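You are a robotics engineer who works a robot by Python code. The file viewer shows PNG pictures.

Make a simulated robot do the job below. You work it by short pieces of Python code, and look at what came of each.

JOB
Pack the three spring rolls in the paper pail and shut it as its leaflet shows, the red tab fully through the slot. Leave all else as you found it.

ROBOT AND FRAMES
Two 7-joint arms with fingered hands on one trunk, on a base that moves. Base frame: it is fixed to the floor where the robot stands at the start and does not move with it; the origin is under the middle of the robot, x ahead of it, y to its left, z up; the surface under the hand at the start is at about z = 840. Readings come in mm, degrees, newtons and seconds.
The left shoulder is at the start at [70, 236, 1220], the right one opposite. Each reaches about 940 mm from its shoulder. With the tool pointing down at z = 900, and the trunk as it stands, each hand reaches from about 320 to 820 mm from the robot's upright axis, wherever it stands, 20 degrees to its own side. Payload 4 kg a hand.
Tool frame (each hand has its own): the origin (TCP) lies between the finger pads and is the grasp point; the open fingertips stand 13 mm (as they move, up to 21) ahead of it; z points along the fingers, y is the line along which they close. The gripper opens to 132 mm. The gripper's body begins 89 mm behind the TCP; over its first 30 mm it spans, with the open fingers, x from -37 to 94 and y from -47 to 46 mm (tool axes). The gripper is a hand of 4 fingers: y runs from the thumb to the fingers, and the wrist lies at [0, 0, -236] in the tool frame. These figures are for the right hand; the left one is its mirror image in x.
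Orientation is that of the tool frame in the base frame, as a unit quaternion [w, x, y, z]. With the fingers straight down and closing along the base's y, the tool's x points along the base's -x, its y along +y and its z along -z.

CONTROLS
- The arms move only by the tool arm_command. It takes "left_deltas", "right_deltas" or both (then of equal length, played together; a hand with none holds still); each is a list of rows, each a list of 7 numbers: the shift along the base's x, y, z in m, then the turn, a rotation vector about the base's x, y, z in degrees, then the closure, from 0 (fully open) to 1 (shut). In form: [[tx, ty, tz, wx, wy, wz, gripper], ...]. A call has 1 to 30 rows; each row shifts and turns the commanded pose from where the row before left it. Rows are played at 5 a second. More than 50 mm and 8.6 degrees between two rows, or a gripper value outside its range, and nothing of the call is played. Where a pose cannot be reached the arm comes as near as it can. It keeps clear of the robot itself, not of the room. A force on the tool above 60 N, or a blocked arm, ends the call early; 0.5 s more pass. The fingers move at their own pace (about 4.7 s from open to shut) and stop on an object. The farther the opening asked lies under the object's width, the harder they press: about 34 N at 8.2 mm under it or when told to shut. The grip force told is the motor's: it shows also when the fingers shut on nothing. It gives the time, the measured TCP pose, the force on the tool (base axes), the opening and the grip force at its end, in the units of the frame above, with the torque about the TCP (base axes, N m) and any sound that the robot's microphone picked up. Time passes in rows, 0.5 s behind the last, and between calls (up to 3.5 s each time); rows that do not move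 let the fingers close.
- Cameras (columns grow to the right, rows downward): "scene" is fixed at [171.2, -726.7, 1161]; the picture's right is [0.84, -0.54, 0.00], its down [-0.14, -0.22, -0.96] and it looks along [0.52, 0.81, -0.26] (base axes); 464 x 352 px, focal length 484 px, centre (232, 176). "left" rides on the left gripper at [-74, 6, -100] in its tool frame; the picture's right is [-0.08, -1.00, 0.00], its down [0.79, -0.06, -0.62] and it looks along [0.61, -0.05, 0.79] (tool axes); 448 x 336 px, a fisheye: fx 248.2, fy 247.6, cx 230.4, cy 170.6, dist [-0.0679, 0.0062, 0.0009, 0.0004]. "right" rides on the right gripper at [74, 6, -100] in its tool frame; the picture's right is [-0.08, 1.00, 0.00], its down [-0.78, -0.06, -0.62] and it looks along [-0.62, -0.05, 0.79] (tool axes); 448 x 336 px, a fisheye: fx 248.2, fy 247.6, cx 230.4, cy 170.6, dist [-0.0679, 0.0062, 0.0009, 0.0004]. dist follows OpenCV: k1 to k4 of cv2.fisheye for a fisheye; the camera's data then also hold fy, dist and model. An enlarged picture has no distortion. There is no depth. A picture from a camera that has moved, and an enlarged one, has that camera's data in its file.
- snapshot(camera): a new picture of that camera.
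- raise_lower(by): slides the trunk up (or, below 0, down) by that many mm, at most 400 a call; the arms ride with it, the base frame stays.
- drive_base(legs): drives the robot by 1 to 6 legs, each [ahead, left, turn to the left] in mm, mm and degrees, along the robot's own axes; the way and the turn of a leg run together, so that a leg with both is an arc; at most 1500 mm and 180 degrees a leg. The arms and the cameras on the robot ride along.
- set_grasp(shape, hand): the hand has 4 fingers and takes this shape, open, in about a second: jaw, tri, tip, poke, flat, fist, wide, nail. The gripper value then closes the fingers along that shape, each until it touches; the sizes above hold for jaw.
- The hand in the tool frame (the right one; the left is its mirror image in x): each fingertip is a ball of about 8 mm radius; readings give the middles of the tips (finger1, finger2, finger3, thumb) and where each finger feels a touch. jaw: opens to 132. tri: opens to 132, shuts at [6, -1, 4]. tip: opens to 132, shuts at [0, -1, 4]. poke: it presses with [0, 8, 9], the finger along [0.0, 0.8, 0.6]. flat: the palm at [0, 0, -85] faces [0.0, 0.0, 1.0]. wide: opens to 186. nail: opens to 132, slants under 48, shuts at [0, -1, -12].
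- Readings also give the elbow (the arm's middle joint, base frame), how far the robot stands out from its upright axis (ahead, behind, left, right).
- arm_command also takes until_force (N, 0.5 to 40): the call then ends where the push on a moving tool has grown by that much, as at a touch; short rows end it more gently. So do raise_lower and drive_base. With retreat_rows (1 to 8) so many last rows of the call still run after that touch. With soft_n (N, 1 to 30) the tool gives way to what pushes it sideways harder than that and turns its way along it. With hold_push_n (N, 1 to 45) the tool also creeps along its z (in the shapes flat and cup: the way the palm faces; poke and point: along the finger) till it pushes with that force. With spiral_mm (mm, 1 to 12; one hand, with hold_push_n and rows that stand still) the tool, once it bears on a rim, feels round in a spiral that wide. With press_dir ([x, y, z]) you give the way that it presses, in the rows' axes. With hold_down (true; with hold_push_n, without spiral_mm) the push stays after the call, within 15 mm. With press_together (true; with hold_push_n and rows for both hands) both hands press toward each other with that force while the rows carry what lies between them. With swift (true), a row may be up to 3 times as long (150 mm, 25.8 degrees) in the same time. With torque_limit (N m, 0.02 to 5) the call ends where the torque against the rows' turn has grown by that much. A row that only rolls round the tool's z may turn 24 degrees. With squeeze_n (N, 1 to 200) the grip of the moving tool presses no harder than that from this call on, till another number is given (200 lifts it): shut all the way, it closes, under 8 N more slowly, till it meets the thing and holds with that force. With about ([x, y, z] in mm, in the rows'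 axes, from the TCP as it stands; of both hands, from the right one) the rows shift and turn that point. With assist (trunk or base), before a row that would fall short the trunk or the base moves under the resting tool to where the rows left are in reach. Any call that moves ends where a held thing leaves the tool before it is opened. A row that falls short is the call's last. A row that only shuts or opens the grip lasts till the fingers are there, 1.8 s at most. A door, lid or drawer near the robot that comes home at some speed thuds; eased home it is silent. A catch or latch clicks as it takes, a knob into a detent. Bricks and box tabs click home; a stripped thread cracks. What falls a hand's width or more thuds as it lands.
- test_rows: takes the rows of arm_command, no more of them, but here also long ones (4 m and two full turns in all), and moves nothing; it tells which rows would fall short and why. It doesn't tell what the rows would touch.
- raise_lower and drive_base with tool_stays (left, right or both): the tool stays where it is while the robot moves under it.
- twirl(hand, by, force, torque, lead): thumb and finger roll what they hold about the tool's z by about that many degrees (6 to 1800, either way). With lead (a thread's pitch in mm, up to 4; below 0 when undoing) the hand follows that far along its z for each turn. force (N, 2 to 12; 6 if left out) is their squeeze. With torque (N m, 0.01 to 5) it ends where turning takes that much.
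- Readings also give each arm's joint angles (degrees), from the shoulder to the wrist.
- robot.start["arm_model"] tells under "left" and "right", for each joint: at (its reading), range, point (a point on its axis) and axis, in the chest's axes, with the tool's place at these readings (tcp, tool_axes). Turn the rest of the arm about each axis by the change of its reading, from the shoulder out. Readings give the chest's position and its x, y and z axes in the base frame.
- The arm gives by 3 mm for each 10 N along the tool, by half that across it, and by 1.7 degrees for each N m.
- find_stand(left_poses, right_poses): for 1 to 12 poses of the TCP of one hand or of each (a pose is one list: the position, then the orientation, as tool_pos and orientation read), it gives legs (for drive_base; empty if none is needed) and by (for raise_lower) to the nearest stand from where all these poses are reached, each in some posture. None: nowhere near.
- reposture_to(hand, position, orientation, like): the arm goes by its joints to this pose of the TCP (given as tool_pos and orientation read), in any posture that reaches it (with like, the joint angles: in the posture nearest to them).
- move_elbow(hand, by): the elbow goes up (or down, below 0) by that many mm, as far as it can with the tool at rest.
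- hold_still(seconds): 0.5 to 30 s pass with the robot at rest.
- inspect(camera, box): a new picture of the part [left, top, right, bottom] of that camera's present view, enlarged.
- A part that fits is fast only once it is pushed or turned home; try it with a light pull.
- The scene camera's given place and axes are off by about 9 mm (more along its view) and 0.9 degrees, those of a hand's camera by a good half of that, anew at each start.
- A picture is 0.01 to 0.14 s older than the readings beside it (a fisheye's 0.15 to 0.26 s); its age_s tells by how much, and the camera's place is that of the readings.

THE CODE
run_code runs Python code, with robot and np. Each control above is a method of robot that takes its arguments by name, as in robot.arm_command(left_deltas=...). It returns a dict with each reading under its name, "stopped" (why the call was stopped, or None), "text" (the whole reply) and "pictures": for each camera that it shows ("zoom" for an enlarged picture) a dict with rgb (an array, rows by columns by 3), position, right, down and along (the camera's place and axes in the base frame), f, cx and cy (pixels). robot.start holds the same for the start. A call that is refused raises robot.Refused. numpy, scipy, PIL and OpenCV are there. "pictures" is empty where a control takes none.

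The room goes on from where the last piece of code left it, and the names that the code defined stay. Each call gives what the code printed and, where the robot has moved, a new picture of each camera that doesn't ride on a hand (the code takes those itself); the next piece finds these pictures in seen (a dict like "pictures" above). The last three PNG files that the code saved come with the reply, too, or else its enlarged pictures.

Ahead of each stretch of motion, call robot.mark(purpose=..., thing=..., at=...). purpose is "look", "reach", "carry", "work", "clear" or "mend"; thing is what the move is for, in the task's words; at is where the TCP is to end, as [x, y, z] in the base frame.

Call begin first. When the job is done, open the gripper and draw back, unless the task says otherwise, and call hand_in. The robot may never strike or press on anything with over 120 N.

Request:
begin()

```text
The code runs in /workdir/runs/start0.
time: 0.0
left_tool_pos: [387.0, 293.3, 974.4]
left_orientation: [0.0, 0.0, 1.0, 0.001]
left_force: [-0.8, 0.4, 0.0]
left_ft_torque: [0.03, -0.01, 0.01]
left_gripper_width: 131.8
left_finger_force: 0.0
left_shape: jaw
left_fingertips: [[-23.3, 74.0, 4.9], [0.1, 73.7, 4.7], [22.7, 73.9, 4.4], [0.3, -76.2, 4.1]]
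left_joint angles: [123.5, 62.9, -114.6, 134.4, -83.8, 14.3, -110.9]
left_elbow: [230.3, 533.6, 1311.6]
right_tool_pos: [542.5, -153.3, 1041.1]
right_orientation: [-0.001, 0.0, 1.0, -0.001]
right_force: [0.4, -0.1, -0.7]
right_ft_torque: [-0.01, 0.0, 0.03]
right_gripper_width: 132.0
right_finger_force: 0.1
right_shape: jaw
right_fingertips: [[22.6, 73.3, 4.7], [0.5, 73.6, 4.6], [-23.0, 74.0, 4.9], [0.2, -75.3, 4.4]]
right_joint angles: [118.8, 28.7, -108.0, 96.5, -83.7, 24.3, 65.2]
right_elbow: [353.9, -376.4, 1364.5]
trunk travel left (down, up): [-699.0, 241.0]
robot x, y, heading: [-1.0, 2.6, 0.3]
stands out: [594.0, 288.0, 605.0, 451.0]
chest position: [4.2, 0.1, 1219.9]
chest axes: [[1.0, 0.0, -0.0033], [0.0, 1.0, -0.0007], [0.0033, 0.0007, 1.0]]
at 0 s; pictures: scene
```

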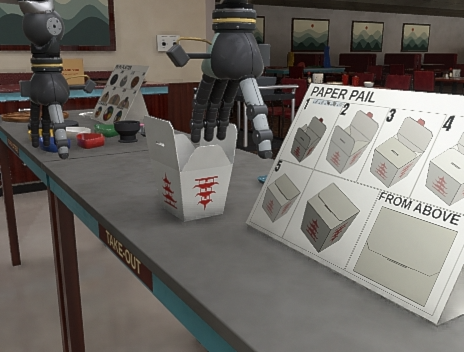

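```python
from PIL import Image
import cv2
print(robot.start.keys())
def save(p,name,scale=1):
    im=Image.fromarray(p['rgb'].astype(np.uint8))
    if scale!=1: im=im.resize((int(im.width*scale),int(im.height*scale)),Image.LANCZOS)
    im.save(name)
r=robot.inspect(camera='scene',box=[240,70,464,330]); print(r['text']); z1=r['pictures']['zoom']; print(z1['rgb'].shape); save(z1,'a.png',2)
r=robot.snapshot(camera='left'); pl0=r['pictures']['left']; save(pl0,'b.png',2); print({k:v for k,v in pl0.items() if k!='rgb'})
r=robot.snapshot(camera='right'); pr0=r['pictures']['right']; save(pr0,'c.png',2); print({k:v for k,v in pr0.items() if k!='rgb'})
```

```text
dict_keys(['stopped', 'text', 'time', 'left_tool_pos', 'left_orientation', 'left_force', 'left_ft_torque', 'left_gripper_width', 'left_finger_force', 'left_shape', 'left_fingertips', 'left_joint angles', 'left_elbow', 'right_tool_pos', 'right_orientation', 'right_force', 'right_ft_torque', 'right_gripper_width', 'right_finger_force', 'right_shape', 'right_fingertips', 'right_joint angles', 'right_elbow', 'trunk travel left (down, up)', 'robot x, y, heading', 'stands out', 'chest position', 'chest axes', 'pictures', 'arm_model'])
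1.35 times; it has an f, cx and cy of its own
(352, 464, 3)
{'position': array([ 461.9,  298.9, 1073.8]), 'right': array([ 7.870e-02, -9.969e-01, -3.000e-04]), 'down': array([-0.7846, -0.0621,  0.617 ]), 'along': array([-0.615 , -0.0482, -0.787 ]), 'f': 248.2, 'cx': 230.4, 'cy': 170.6, 'fy': 247.6, 'dist': array([-0.0679,  0.0062,  0.0009,  0.0004]), 'model': 'fisheye', 'age_s': 0.169}
{'position': array([ 469.6, -147.1, 1140.8]), 'right': array([ 0.0782,  0.997 , -0.001 ]), 'down': array([ 0.7851, -0.061 ,  0.6165]), 'along': array([ 0.6145, -0.0489, -0.7874]), 'f': 248.2, 'cx': 230.4, 'cy': 170.6, 'fy': 247.6, 'dist': array([-0.0679,  0.0062,  0.0009,  0.0004]), 'model': 'fisheye', 'age_s': 0.217}
at 0 s; pictures: a.png, b.png, c.png
```

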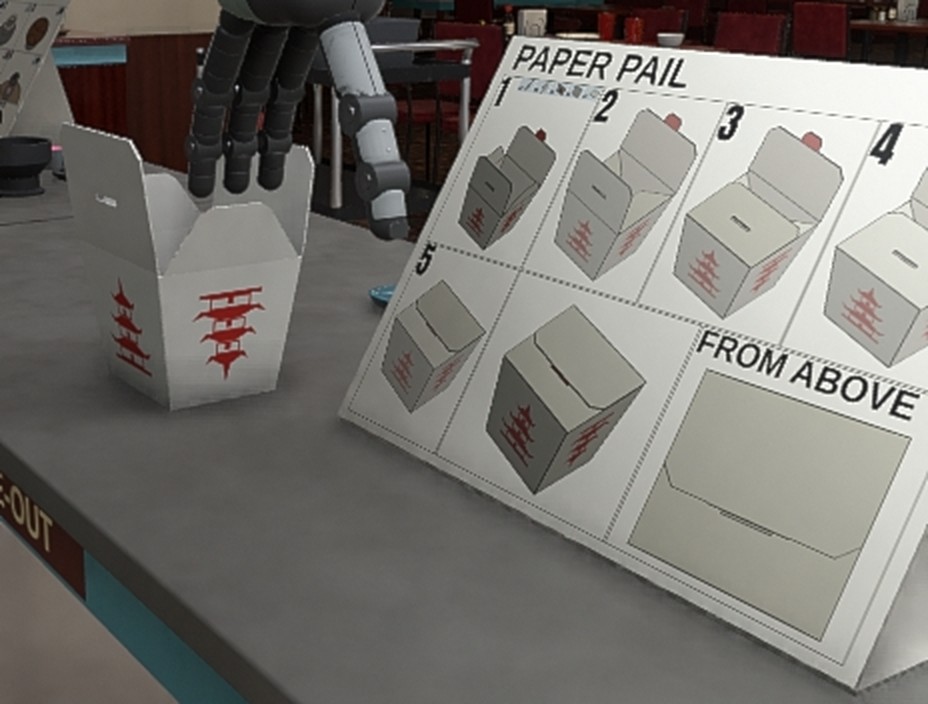

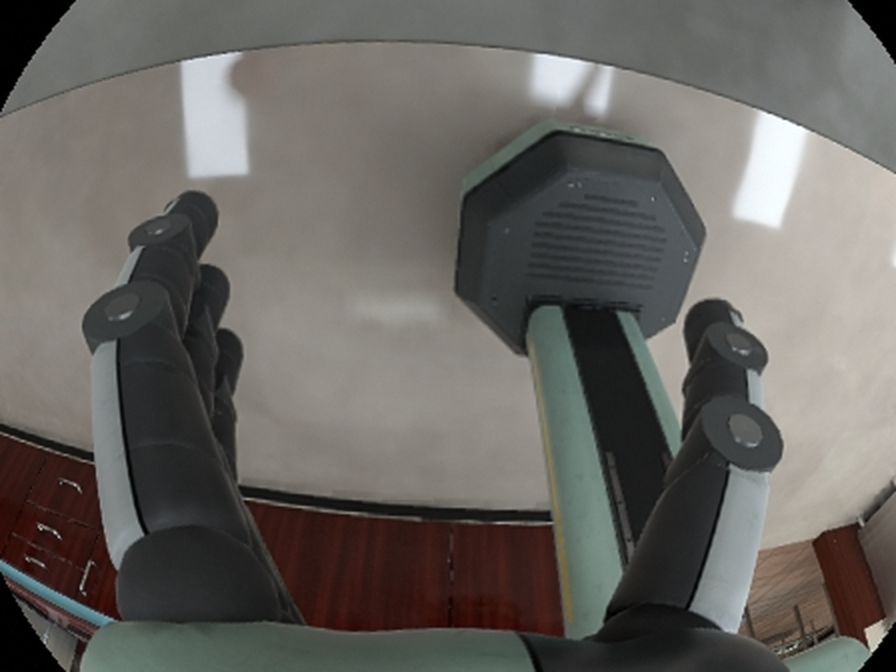

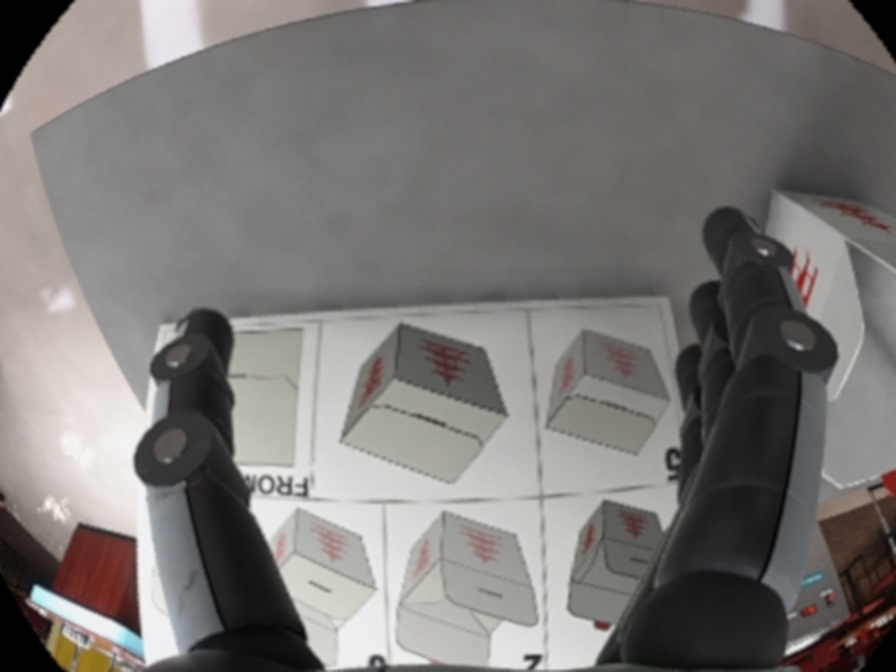

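```python
def zoom(cam,box,name=None,s=2):
    r=robot.inspect(camera=cam,box=box); z=r['pictures']['zoom']
    if name: save(z,name,s)
    return z
z=zoom('scene',[280,90,385,170],'a.png')
z=zoom('scene',[359,110,464,210],'b.png')
z=zoom('scene',[250,160,370,255],'c.png')
```

```text
at 0 s; pictures: a.png, b.png, c.png
```

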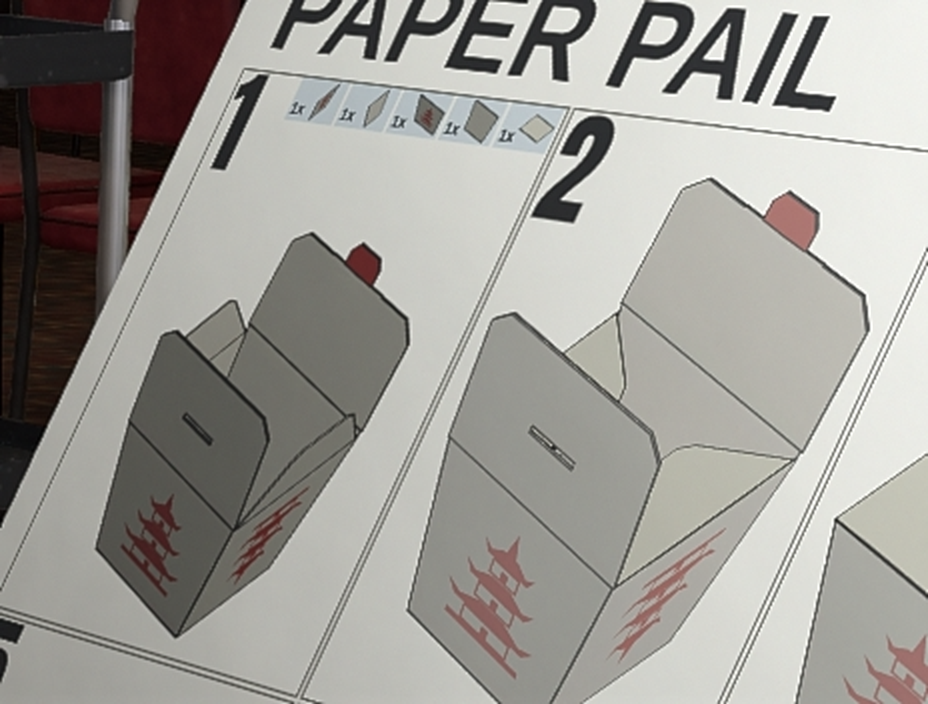

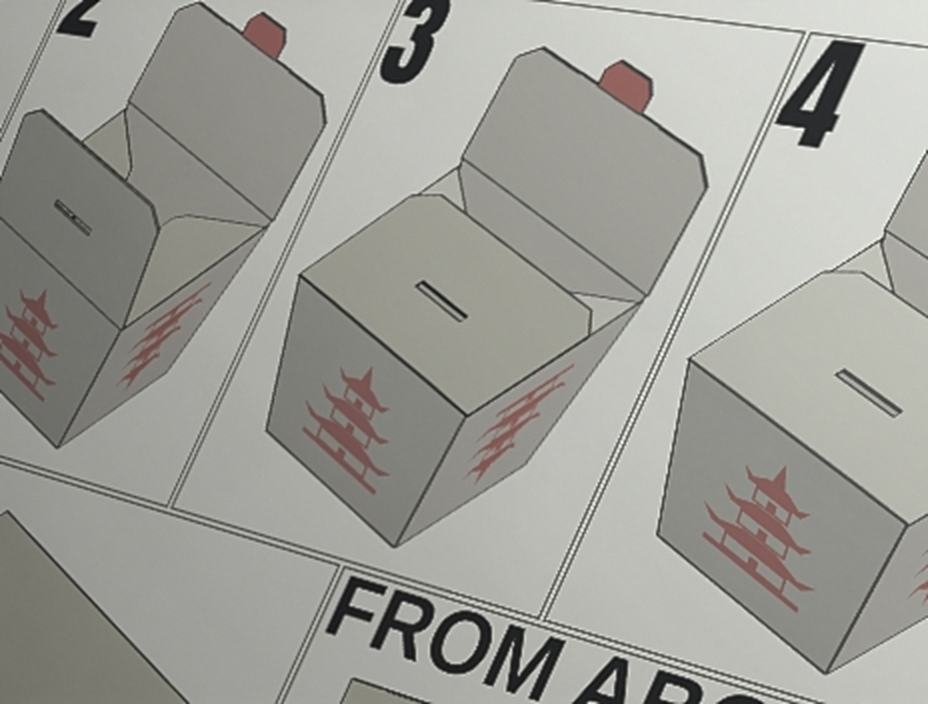

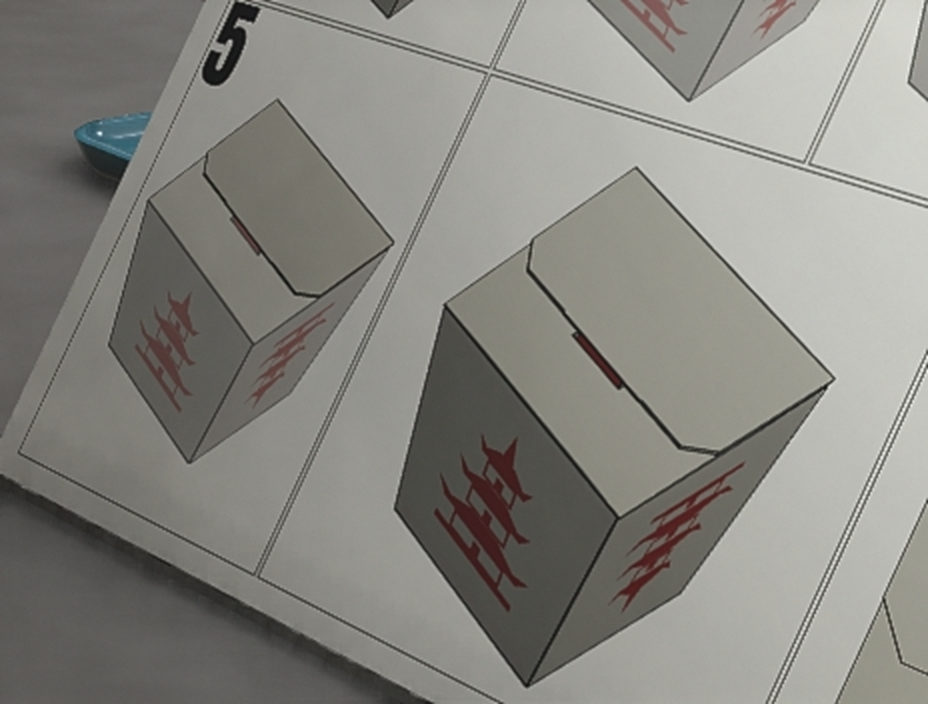

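```python
zp=zoom('scene',[125,108,280,228],'a.png')
z=zoom('scene',[10,55,170,175],'b.png')
z=zoom('scene',[220,145,300,205],'c.png')
```

```text
at 0 s; pictures: a.png, b.png, c.png
```

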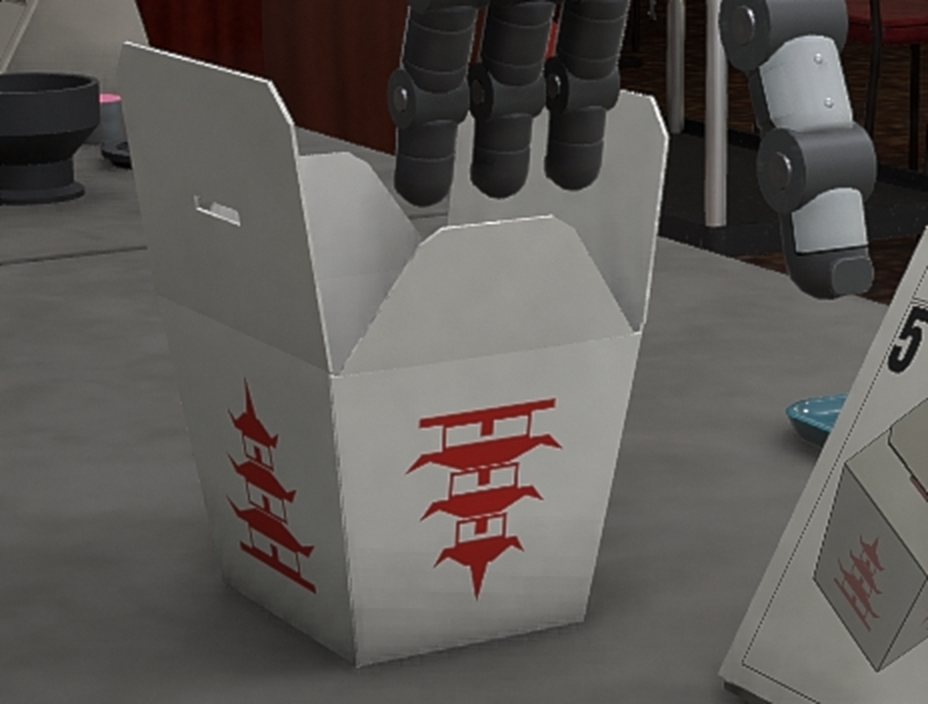

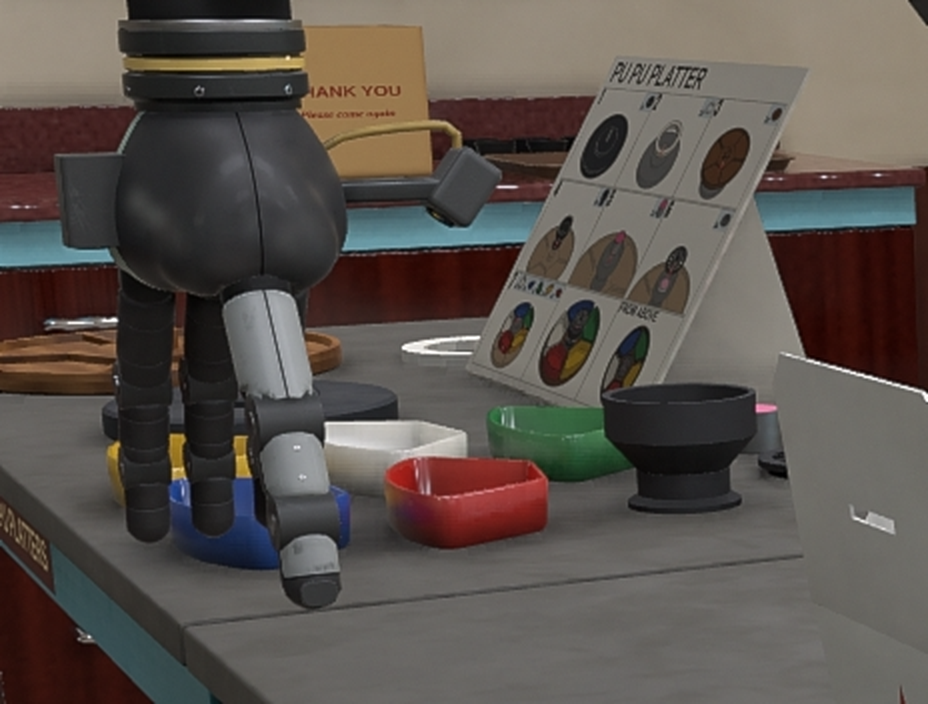

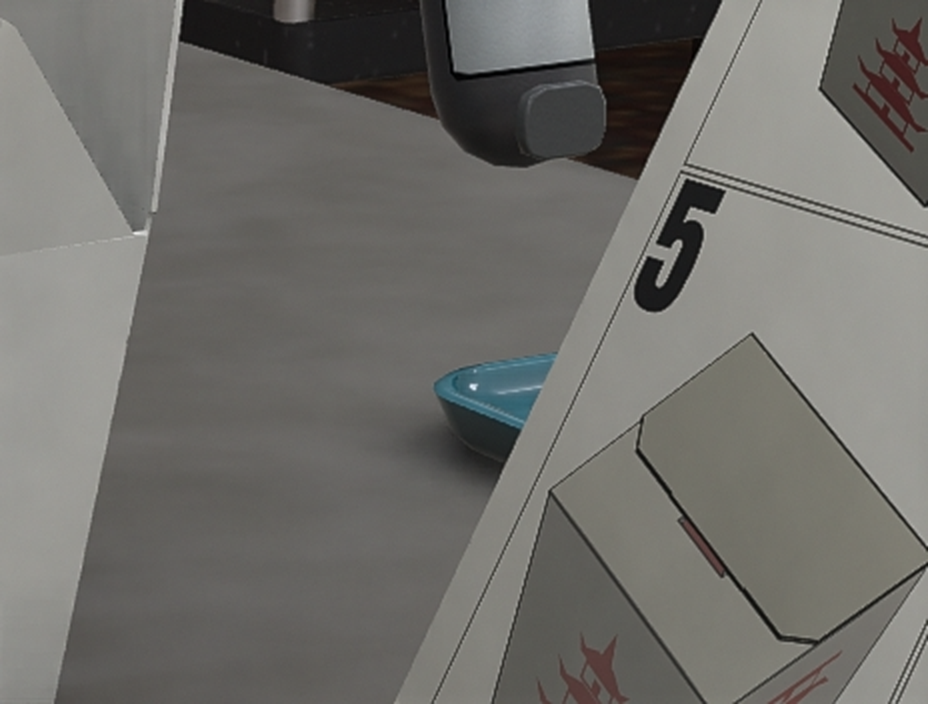

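```python
from scipy.spatial.transform import Rotation as Rot
def ray(p,u,v):
    if p.get('model')=='fisheye':
        K=np.array([[p['f'],0,p['cx']],[0,p['fy'],p['cy']],[0,0,1.]])
        x=(u-p['cx'])/p['f']; y=(v-p['cy'])/p['fy']; td=np.hypot(x,y); t=td; k=p['dist']
        for i in range(30): t=td/(1+k[0]*t**2+k[1]*t**4+k[2]*t**6+k[3]*t**8)
        c=np.array([np.sin(t)*x/max(td,1e-9),np.sin(t)*y/max(td,1e-9),np.cos(t)])
    else:
        c=np.array([(u-p['cx'])/p['f'],(v-p['cy'])/p.get('fy',p['f']),1.])
    d=c[0]*np.array(p['right'])+c[1]*np.array(p['down'])+c[2]*np.array(p['along'])
    return np.array(p['position'],float),d/np.linalg.norm(d)
def onz(p,u,v,z):
    o,d=ray(p,u,v); return o+d*(z-o[2])/d[2]
def proj(p,P):
    q=np.array(P,float)-p['position']; c=np.array([q@p['right'],q@p['down'],q@p['along']])
    if p.get('model')=='fisheye':
        r=np.hypot(c[0],c[1]); t=np.arctan2(r,c[2]); k=p['dist']; td=t*(1+k[0]*t**2+k[1]*t**4+k[2]*t**6+k[3]*t**8)
        return np.array([p['cx']+p['f']*td*c[0]/r,p['cy']+p['fy']*td*c[1]/r])
    return np.array([p['cx']+p['f']*c[0]/c[2],p['cy']+p.get('fy',p['f'])*c[1]/c[2]])
def tri(obs):
    A=np.zeros((3,3));b=np.zeros(3);rs=[]
    for p,u,v in obs:
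        o,d=ray(p,u,v);M=np.eye(3)-np.outer(d,d);A+=M;b+=M@o;rs.append((o,M))
    X=np.linalg.solve(A,b)
    return X,[np.linalg.norm(M@(X-o)) for o,M in rs]
np.set_printoptions(precision=1,suppress=True)
print({k:v for k,v in zp.items() if k!='rgb'})
sc0=robot.start['pictures']['scene']
for n,(u,v) in dict(FL=(224,580),FR=(357,667),BR=(585,621),leaf=(720,680)).items():
    print(n,onz(zp,u/2,v/2,840))
print('dish',onz(zp,785/2,410/2,855))
print('leaflet',onz(sc0,246,223,840),onz(sc0,437,325,840))
print('leaflet from hand',onz(pr0,668/2,297/2,840),onz(pr0,160/2,325/2,840))
print('pail FR from hand',onz(pr0,775/2,190/2,840), tri([(pr0,775/2,190/2),(zp,357/2,667/2)]))
print('rim FR',tri([(pr0,846/2,239/2),(zp,334/2,375/2)]))
print('table edge',onz(pr0,15,66,840),onz(pr0,250,0,840),onz(pr0,440,38,840))
z=zoom('right',[50,230,200,336],'a.png')
z=zoom('right',[330,70,448,270],'b.png')
```

```text
{'position': array([ 171.2, -726.7, 1161. ]), 'right': array([ 0.8, -0.5,  0. ]), 'down': array([-0.1, -0.2, -1. ]), 'along': array([ 0.5,  0.8, -0.3]), 'f': 1418.4, 'cx': 318.5, 'cy': 199.5, 'age_s': 0.048}
FL [554.3 142.9 840. ]
FR [554.2  41.1 840. ]
BR [638.4  39.  840. ]
leaf [645.6 -30.9 840. ]
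dish [817.1 175.4 855. ]
leaflet [648.  -26.9 840. ] [ 648.6 -429.8  840. ]
leaflet from hand [673.4  -2.7 840. ] [ 665.6 -429.6  840. ]
pail FR from hand [579.   79.8 840. ] (array([586. ,  99.7, 815. ]), [np.float64(2.355597098773601), np.float64(2.3555970987737656)])
rim FR (array([574.9,  89.6, 922.9]), [np.float64(1.846075593796038), np.float64(1.846075593796048)])
table edge [ 451.1 -512.1  840. ] [ 456.4 -123.7  840. ] [461.6 188.9 840. ]
at 0 s; pictures: a.png, b.png
```

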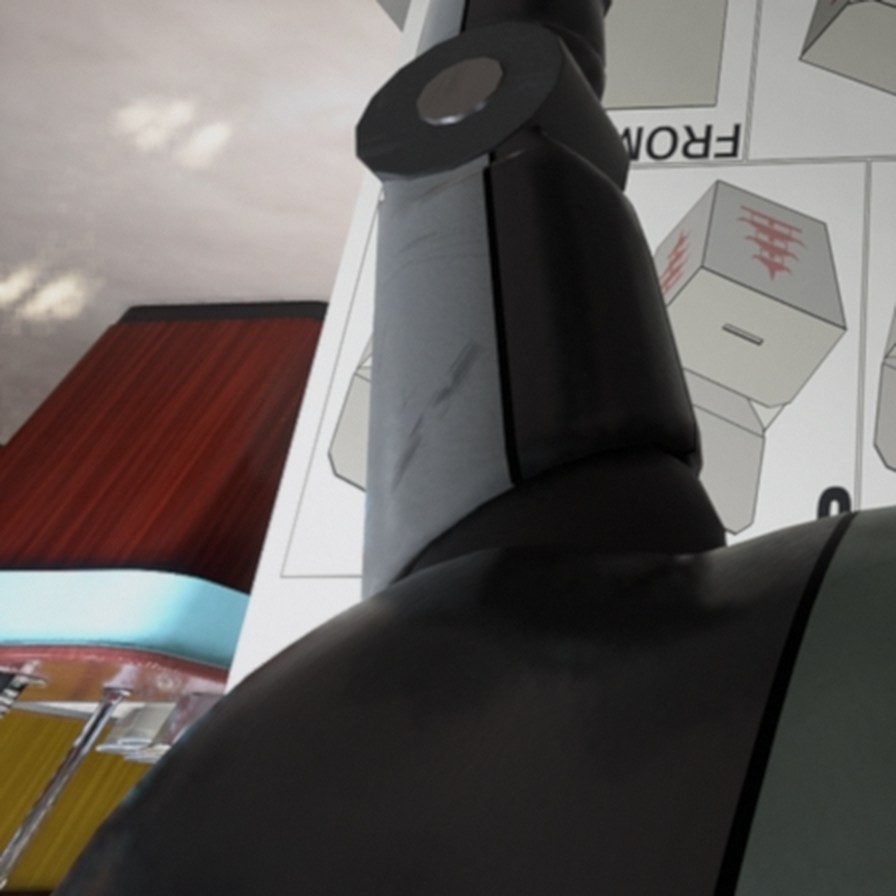

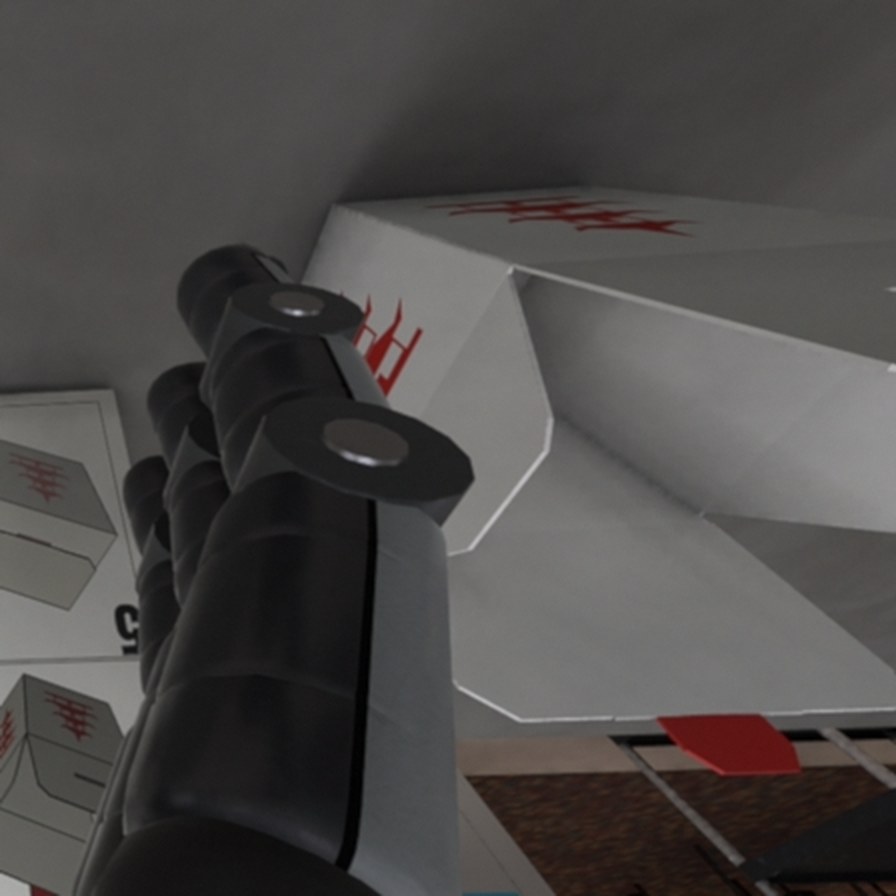

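```python
z=zoom('right',[370,200,448,336],'a.png')
z=zoom('scene',[130,110,260,170],'b.png')
z=zoom('left',[0,0,448,100],'c.png')
```

```text
at 0 s; pictures: a.png, b.png, c.png
```

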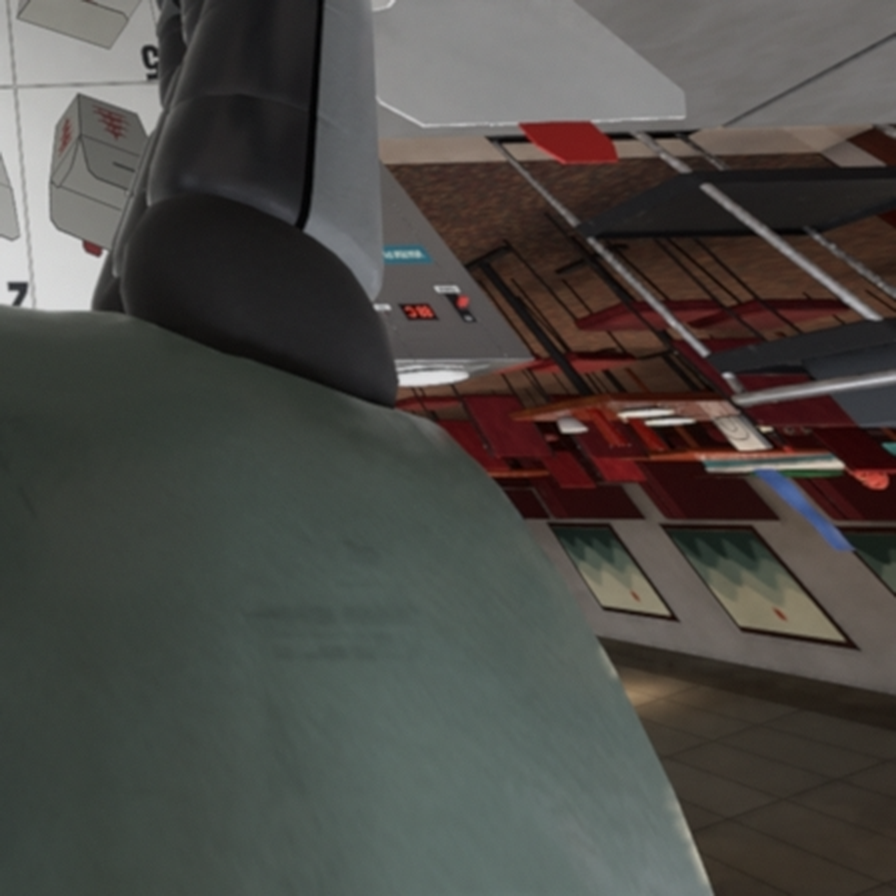

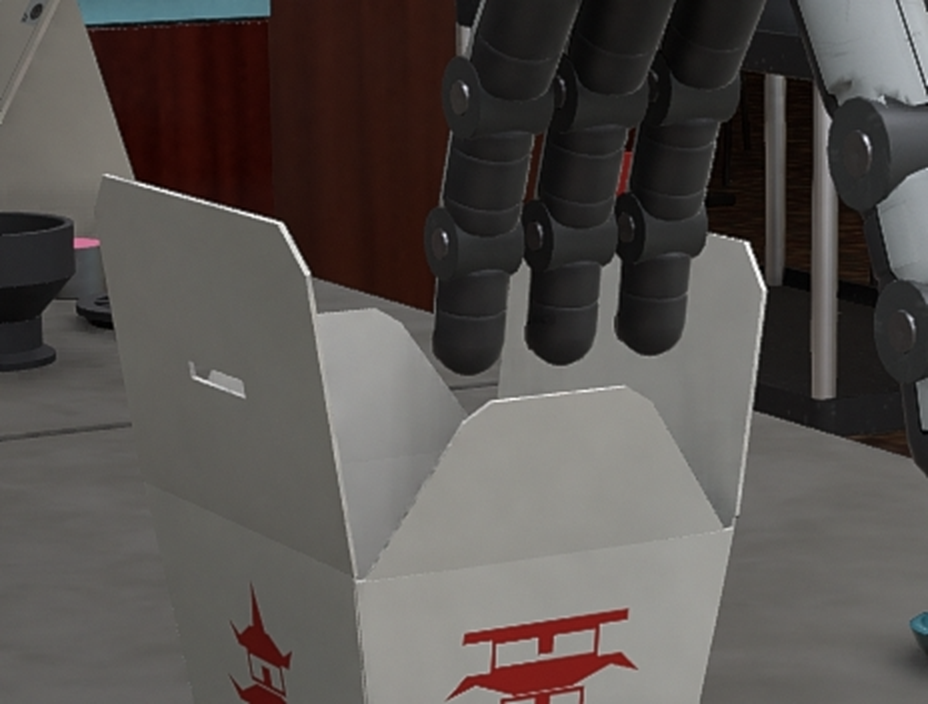

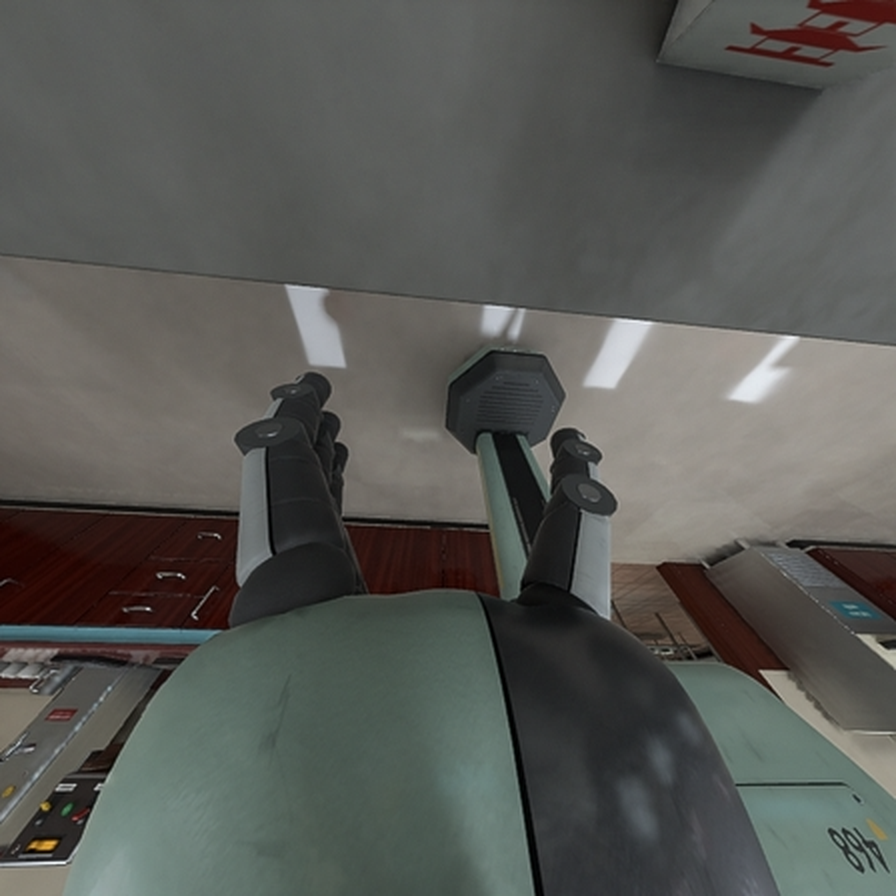

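```python
zl_a=z
zr_a=zoom('right',[420,0,448,336],'a.png')
zl_b=zoom('left',[200,0,448,20],'b.png')
print({k:v for k,v in zr_a.items() if k!='rgb'},zr_a['rgb'].shape)
```

```text
{'position': array([ 469.6, -147.1, 1140.8]), 'right': array([ 0.1,  1. , -0. ]), 'down': array([ 0.8, -0.1,  0.6]), 'along': array([ 0.6, -0. , -0.8]), 'f': 104.4, 'cx': 223.8, 'cy': 223.8, 'age_s': 0.217} (448, 448, 3)
at 0 s; pictures: a.png, b.png
```

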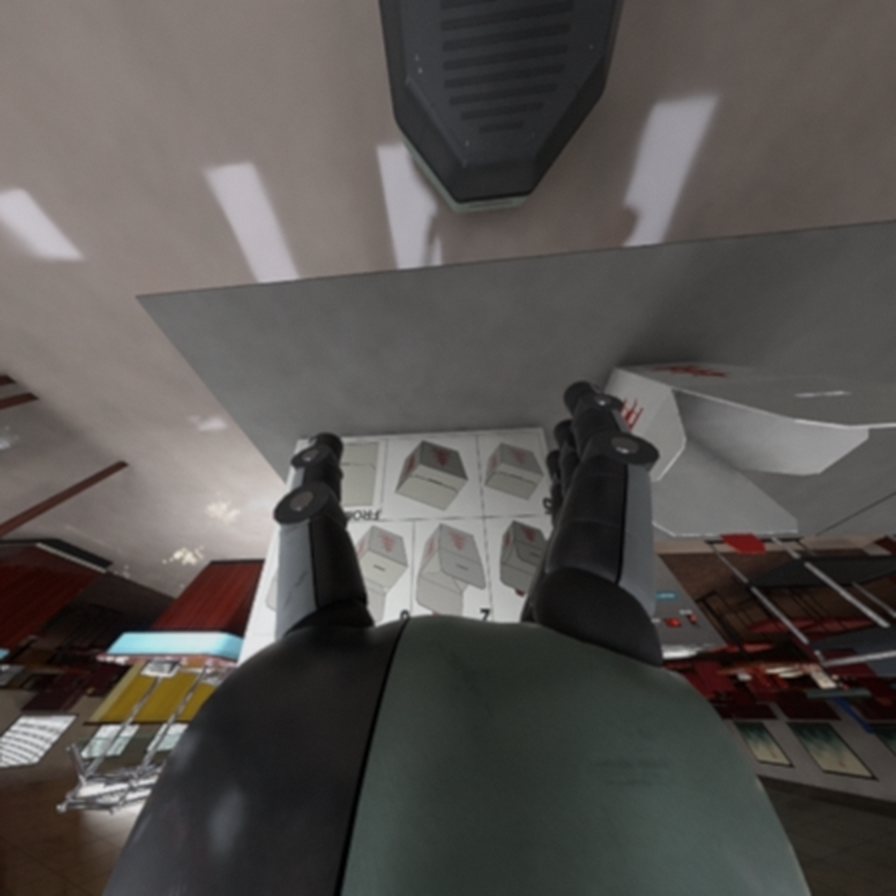

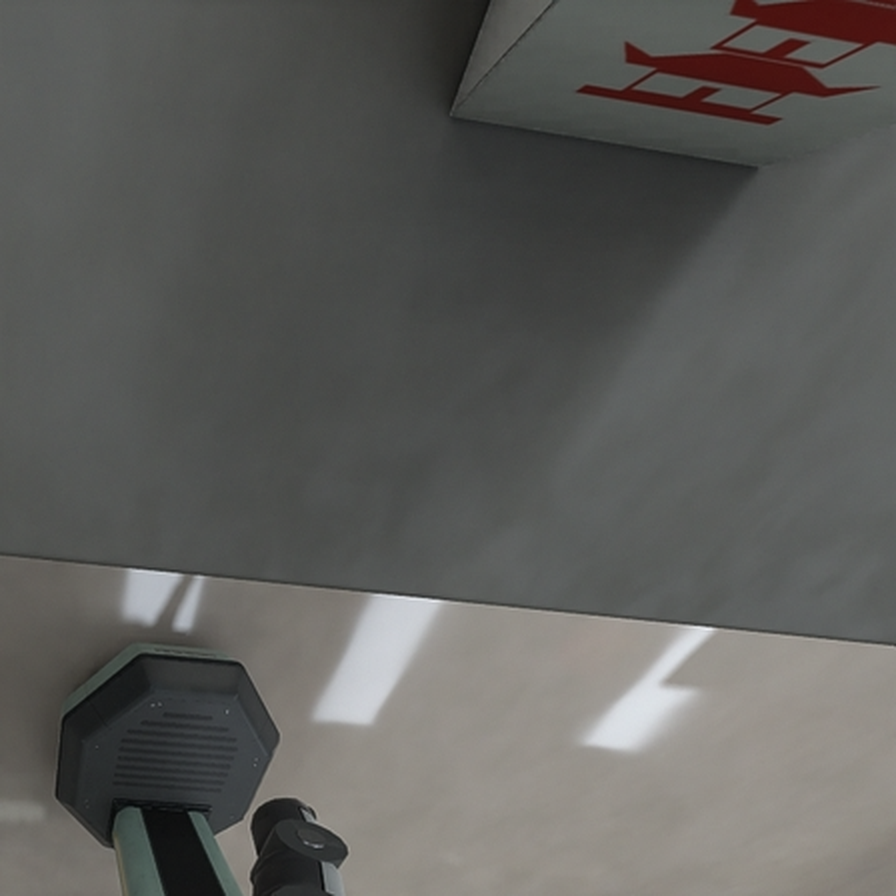

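```python
np.set_printoptions(precision=2,suppress=True)
zr_b=zoom('right',[330,70,448,270])
print('FR',tri([(zl_b,758/2,167/2),(zr_b,333/2,205/2)]), onz(zl_b,758/2,167/2,840), onz(zr_b,333/2,205/2,840))
print('FL',tri([(zl_b,451/2,116/2),(zr_b,585/2,187/2)]), onz(zl_b,451/2,116/2,840), onz(zr_b,585/2,187/2,840))
print('edge L',onz(zl_b,0,554/2,840),onz(zl_b,448,645/2,840))
# scene check with fingertips
S=robot.start
def Rq(q): return Rot.from_quat([q[1],q[2],q[3],q[0]])
def tips(r,h): return np.array(r[h+'_tool_pos'])+Rq(r[h+'_orientation']).apply(np.array(r[h+'_fingertips']))
for h in ['left','right']:
    print(tips(S,h)); print([proj(zp,t)*2 for t in tips(S,h)])
zs2=zoom('scene',[10,55,170,175])
print([proj(zs2,t)*2 for t in tips(S,'left')])
print(S['arm_model'])
```

```text
FR (array([576.71,  77.91, 838.85]), [np.float64(3.4600807563393174), np.float64(3.4600807563389973)]) [572.35  80.03 840.  ] [579.96  78.23 840.  ]
FL (array([576.45, 185.29, 840.62]), [np.float64(3.68967248957274), np.float64(3.689672489572481)]) [572.67 185.49 840.  ] [580.6  187.87 840.  ]
edge L [450.45 327.29 840.  ] [ 448.45 -164.22  840.  ]
[[410.3  367.31 969.65]
 [386.9  367.01 969.85]
 [364.3  367.21 970.15]
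 [386.7  217.11 970.15]]
[array([-392.42,  155.65]), array([-457.35,  161.34]), array([-521.84,  166.47]), array([-355.89,  230.57])]
[[ 519.89  -80.01 1036.3 ]
 [ 541.99  -79.71 1036.35]
 [ 565.49  -79.31 1036.01]
 [ 542.29 -228.61 1036.85]]
[array([431.93, 122.71]), array([504.86, 114.79]), array([579.82, 108.08]), array([840.72, 206.17])]
[array([269.87, 465.22]), array([205.67, 470.84]), array([141.91, 475.91]), array([305.98, 539.28])]
{'left': {'at': [123.46, 62.94, -114.58, 134.44, -83.77, 14.26, -110.89], 'range': [[-66.0, 170.0], [-23.0, 147.0], [-147.0, 147.0], [2.0, 144.0], [-84.0, 84.0], [-115.0, 115.0], [-172.0, 172.0]], 'point': [[65.9, 161.4, 0.6], [65.9, 234.6, 0.7], [105.4, 327.4, 27.0], [225.9, 530.9, 91.7], [360.9, 284.3, 70.4], [379.4, 291.3, -5.5], [379.7, 291.4, -60.5]], 'axis': [[0.0, -1.0, -0.0007], [-0.5541, -0.0006, 0.8325], [-0.3787, -0.8903, -0.2527], [0.1955, 0.19, -0.9621], [-0.9038, -0.346, -0.2519], [-0.3573, 0.934, -0.0009], [-0.0057, -0.0012, 1.0]], 'slides': [False, False, False, False, False, False, False], 'tcp': [380.8, 291.6, -241.9], 'tool_axes': [[-1.0, -0.0007, -0.0057], [-0.0007, 1.0, 0.0012], [0.0057, 0.0012, -1.0]]}, 'right': {'at': [118.78, 28.68, -108.02, 96.54, -83.71, 24.32, 65.24], 'range': [[-66.0, 170.0], [-23.0, 147.0], [-147.0, 147.0], [2.0, 144.0], [-84.0, 84.0], [-115.0, 115.0], [-172.0, 172.0]], 'point': [[65.9, -163.2, 0.4], [65.9, -236.4, 0.3], [145.9, -286.5, 44.6], [349.8, -377.0, 146.3], [504.0, -141.5, 132.1], [533.7, -155.0, 60.8], [534.0, -155.0, 5.8]], 'axis': [[0.0, -1.0, -0.0007], [0.4843, 0.0006, -0.8749], [0.7675, -0.4803, 0.4246], [-0.3307, 0.2707, 0.9041], [0.8251, -0.3821, 0.4162], [0.4191, 0.908, 0.0027], [0.0055, 0.0004, -1.0]], 'slides': [False, False, False, False, False, False, False], 'tcp': [535.0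, -154.9, -175.6], 'tool_axes': [[-1.0, 0.0003, -0.0055], [0.0003, 1.0, 0.0004], [0.0055, 0.0004, -1.0]]}}
at 0 s; pictures: 018_zoom.png, 019_zoom.png
```

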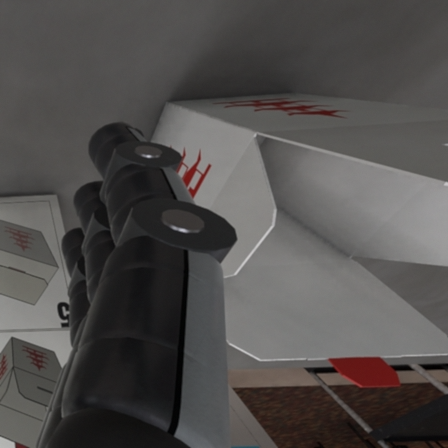

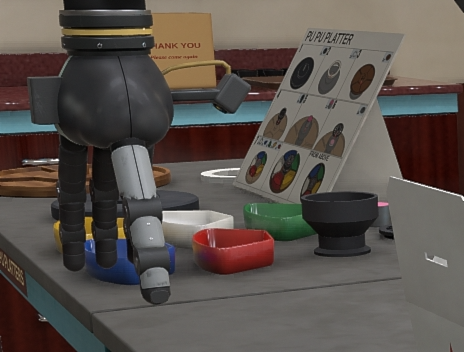

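```python
from scipy.optimize import least_squares
def corr(p,c):
    q=dict(p); R=Rot.from_rotvec(np.radians(c[3:6]))
    q['position']=np.array(p['position'])+c[:3]
    for k in ['right','down','along']: q[k]=R.apply(p[k])
    return q
tr=tips(S,'right'); tl=tips(S,'left')
cal=[(zp,tr[0],(424,177)),(zp,tr[1],(499,171)),(zp,tr[2],(574,163)),(zp,tr[3],(830,262)),
     (zs2,tl[2],(148,520)),(zs2,tl[1],(212,515)),(zs2,tl[3],(312,583)),
     (zp,np.array([576.5,79,840]),(357,667)),(zp,np.array([576.5,186.5,840]),(224,580))]
def res(c):
    return np.concatenate([(proj(corr(p,c),P)*2-np.array(uv))/2 for p,P,uv in cal]+[c[:3]/9,c[3:]/0.9])
f=least_squares(res,np.zeros(6)); CS=f.x; print(CS,f.fun)
zpc=corr(zp,CS)
for n,(u,v) in dict(FL=(224,580),FR=(357,667),BR=(585,621),leaf=(720,680)).items():
    print(n,onz(zpc,u/2,v/2,840))
print('dish',onz(zpc,785/2,410/2,855),onz(zpc,785/2,410/2,865))
print('rimFR',tri([(zpc,334/2,375/2),(zr_b,512/2,269/2)]))
print('side tipF',tri([(zpc,441/2,228/2),(zr_b,546/2,455/2)]))
print('side tipB',tri([(zpc,552/2,215/2),(zr_b,470/2,549/2)]))
print('tabflap corner',tri([(zpc,653/2,96/2),(zr_b,521/2,720/2)]))
print('tabflap corner2',tri([(zpc,667/2,136/2),(zr_b,455/2,683/2)]))
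scc=corr(sc0,CS)
def ony(p,u,v,y):
    o,d=ray(p,u,v); return o+d*(y-o[1])/d[1]
def onx(p,u,v,x):
    o,d=ray(p,u,v); return o+d*(x-o[0])/d[0]
print('leaflet foot',onz(scc,246,223,842),onz(scc,437,325,842),'top',ony(scc,311,82,-3))
print('far table edge',onz(zpc,662/2,238/2,840),onz(zpc,890/2,305/2,840))
```

```text
[-3.97 -9.14  4.73  0.54 -0.79  0.03] [ 1.7  -0.13  0.17 -0.88 -0.37 -0.02 -1.08  0.61  0.08 -0.3  -0.38 -0.14
 -0.78  0.46  0.38 -0.5   0.4   0.89 -0.44 -1.02  0.53  0.6  -0.88  0.04]
FL [577.14 188.81 840.  ]
FR [575.84  78.42 840.  ]
BR [666.68  79.32 840.  ]
leaf [673.4   3.8 840. ]
dish [866.69 239.13 855.  ] [844.18 207.75 865.  ]
rimFR (array([564.25,  63.86, 946.12]), [np.float64(1.7813747002059495), np.float64(1.7813747002057894)])
side tipF (array([600.62,  56.28, 992.57]), [np.float64(2.4977779033301166), np.float64(2.4977779033301455)])
side tipB (array([639.41,  53.1 , 993.88]), [np.float64(1.7452279864249771), np.float64(1.7452279864250868)])
tabflap corner (array([ 686.41,   66.82, 1028.03]), [np.float64(0.988983425539733), np.float64(0.9889834255398752)])
tabflap corner2 (array([ 682.93,   52.94, 1016.34]), [np.float64(0.7013132702248942), np.float64(0.7013132702250081)])
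leaflet foot [672.93   3.68 842.  ] [ 667.65 -423.95  842.  ] top [ 818.34   -3.   1110.31]
far table edge [1074.23  657.56  840.  ] [1078.1   439.66  840.  ]
at 0 s; pictures: none, as the robot has not moved
```

```python
np.set_printoptions(precision=1,suppress=True)
last=S
cmd={h:dict(p=np.array(S[h+'_tool_pos'],float),R=Rq(S[h+'_orientation']),g=0.0) for h in ['left','right']}
R0=Rq([0,0,1,0])
def Rz(a): return Rot.from_rotvec([0,0,np.radians(a)])
def Rx(a): return Rot.from_rotvec([np.radians(a),0,0])
def Ry(a): return Rot.from_rotvec([0,np.radians(a),0])
def path(h,wps,v=40,w=7.5,n=None,ease=True,smooth=0):
    # wps: list of (p,R,g) ; None keeps the former. returns list of absolute (p,R,g)
    P=[cmd[h]['p']];Rs=[cmd[h]['R']];G=[cmd[h]['g']]
    for p,R,g in wps:
        P.append(P[-1] if p is None else np.array(p,float));Rs.append(Rs[-1] if R is None else R);G.append(G[-1] if g is None else g)
    L=[max(np.linalg.norm(P[i+1]-P[i])/v,np.degrees((Rs[i+1]*Rs[i].inv()).magnitude())/w,1e-3) for i in range(len(wps))]
    C=np.r_[0,np.cumsum(L)];T=C[-1]
    if n is None: n=int(np.ceil(T+(2 if ease else 0)))
    wt=np.ones(n)
    if ease and n>=4: wt[0]=wt[-1]=0.33; wt[1]=wt[-2]=0.7
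    s=np.cumsum(wt)/wt.sum()*T
    def at(t):
        t=min(max(t,0),T);i=min(np.searchsorted(C,t,side='right')-1,len(L)-1);a=(t-C[i])/L[i]
        return (P[i]+a*(P[i+1]-P[i]),Rot.from_rotvec(a*(Rs[i+1]*Rs[i].inv()).as_rotvec())*Rs[i],G[i]+a*(G[i+1]-G[i]))
    out=[]
    for t in s:
        p,R,g=at(t)
        if smooth:
            d=min(smooth,t,T-t); p=np.mean([at(t+k*d)[0] for k in np.linspace(-1,1,9)],axis=0)
        out.append((p,R,g))
    return out
def rows(h,ab):
    p,R=cmd[h]['p'],cmd[h]['R'];o=[]
    for q,Q,g in ab:
        o.append([float(x) for x in np.r_[(q-p)/1000,np.degrees((Q*R.inv()).as_rotvec()),min(max(g,0),1)]]);p,R=q,Q
    return o
def rep(r,hs=('left','right')):
    print('t',r['time'],'stopped',r['stopped'])
    for h in hs:
        print(h,r[h+'_tool_pos'],'cmd',cmd[h]['p'],'angerr %.1f'%np.degrees((Rq(r[h+'_orientation'])*cmd[h]['R'].inv()).magnitude()),'F',r[h+'_force'],'w',r[h+'_gripper_width'],'gf',r[h+'_finger_force'],'J',r[h+'_joint angles'])
    for k in r:
        if k not in S: print('  ',k,r[k])
def play(left=None,right=None,quiet=False,**kw):
    global last
    ab={h:list(a) for h,a in (('left',left),('right',right)) if a}
    n=max(len(a) for a in ab.values())
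    for h in ab: ab[h]+= [ab[h][-1]]*(n-len(ab[h]))
    for i in range(0,n,30):
        r=robot.arm_command(**{h+'_deltas':rows(h,a[i:i+30]) for h,a in ab.items()},**kw); last=r
        for h,a in ab.items():
            p,R,g=a[i:i+30][-1];cmd[h]=dict(p=p,R=R,g=g)
            if r['stopped']: cmd[h].update(p=np.array(r[h+'_tool_pos'],float),R=Rq(r[h+'_orientation']))
        if r['stopped']: break
    if not quiet: rep(r,list(ab))
    return r
def test(left=None,right=None):
    ab={h:list(a) for h,a in (('left',left),('right',right)) if a}
    n=max(len(a) for a in ab.values())
    for h in ab: ab[h]+= [ab[h][-1]]*(n-len(ab[h]))
    t=robot.test_rows(**{h+'_deltas':rows(h,a) for h,a in ab.items()})['text'];print(t);return t
a=path('left',[([630,340,1080],Rz(90)*R0,0.0)])
print(len(a)); t=test(left=a)
```

```text
15
every row is in reach
left fingertips at the last pose, as now bent (base frame): [[555.0, 362.0, 1076.0], [555.0, 339.0, 1076.0], [555.0, 316.0, 1076.0], [705.0, 339.0, 1078.0]]
at 0 s; pictures: scene
```

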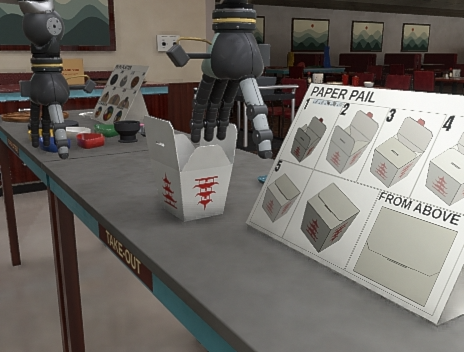

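```python
robot.mark(purpose='look',thing='spring rolls',at=[630,340,1080])
r=play(left=a); print(r['text']); print(r['pictures'].keys())
def snap(c,name=None,s=2):
    p=robot.snapshot(camera=c)['pictures'][c]
    if name: save(p,name,s)
    return p
pl1=snap('left','a.png')
zl1=zoom('left',[0,0,448,336],'b.png')
```

```text
t 4.1 stopped None
left [630.0, 338.9, 1080.7] cmd [ 630.  340. 1080.] angerr 0.3 F [0.0, 0.3, -0.5] w 131.8 gf 0.0 J [128.6, 28.6, -136.9, 68.5, -79.2, 40.1, -60.1]
   left joints allow a turn about the tool's z of [110.0, -230.0]
time: 4.1
left_tool_pos: [630.0, 338.9, 1080.7]
left_orientation: [0.002, 0.708, -0.706, 0.0]
left_force: [0.0, 0.3, -0.5]
left_ft_torque: [0.02, -0.02, -0.02]
left_gripper_width: 131.8
left_finger_force: 0.0
left_shape: jaw
left_fingertips: [[-23.3, 74.0, 4.9], [0.1, 73.7, 4.7], [22.7, 73.9, 4.4], [0.3, -76.2, 4.1]]
left_joint angles: [128.6, 28.6, -136.9, 68.5, -79.2, 40.1, -60.1]
left_elbow: [331.4, 382.7, 1396.9]
right_tool_pos: [542.4, -154.3, 1038.8]
right_orientation: [-0.001, 0.0, 1.0, -0.001]
right_force: [0.2, -0.2, 0.3]
right_ft_torque: [0.02, -0.01, 0.02]
right_gripper_width: 132.0
right_finger_force: 0.0
right_shape: jaw
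right_fingertips: [[22.6, 73.3, 4.7], [0.5, 73.6, 4.6], [-23.0, 74.0, 4.9], [0.2, -75.3, 4.4]]
right_joint angles: [118.8, 28.8, -108.0, 96.7, -83.8, 24.3, 65.3]
right_elbow: [353.9, -376.4, 1364.5]
left joints allow a turn about the tool's z of: [110.0, -230.0]
trunk travel left (down, up): [-699.0, 241.0]
robot x, y, heading: [-1.0, 2.6, 0.3]
stands out: [717.0, 288.0, 466.0, 452.0]
chest position: [3.7, 0.9, 1220.2]
chest axes: [[1.0, 0.0, -0.0042], [0.0, 1.0, -0.0004], [0.0042, 0.0004, 1.0]]
dict_keys([])
at 4 s; pictures: scene, a.png, b.png
```

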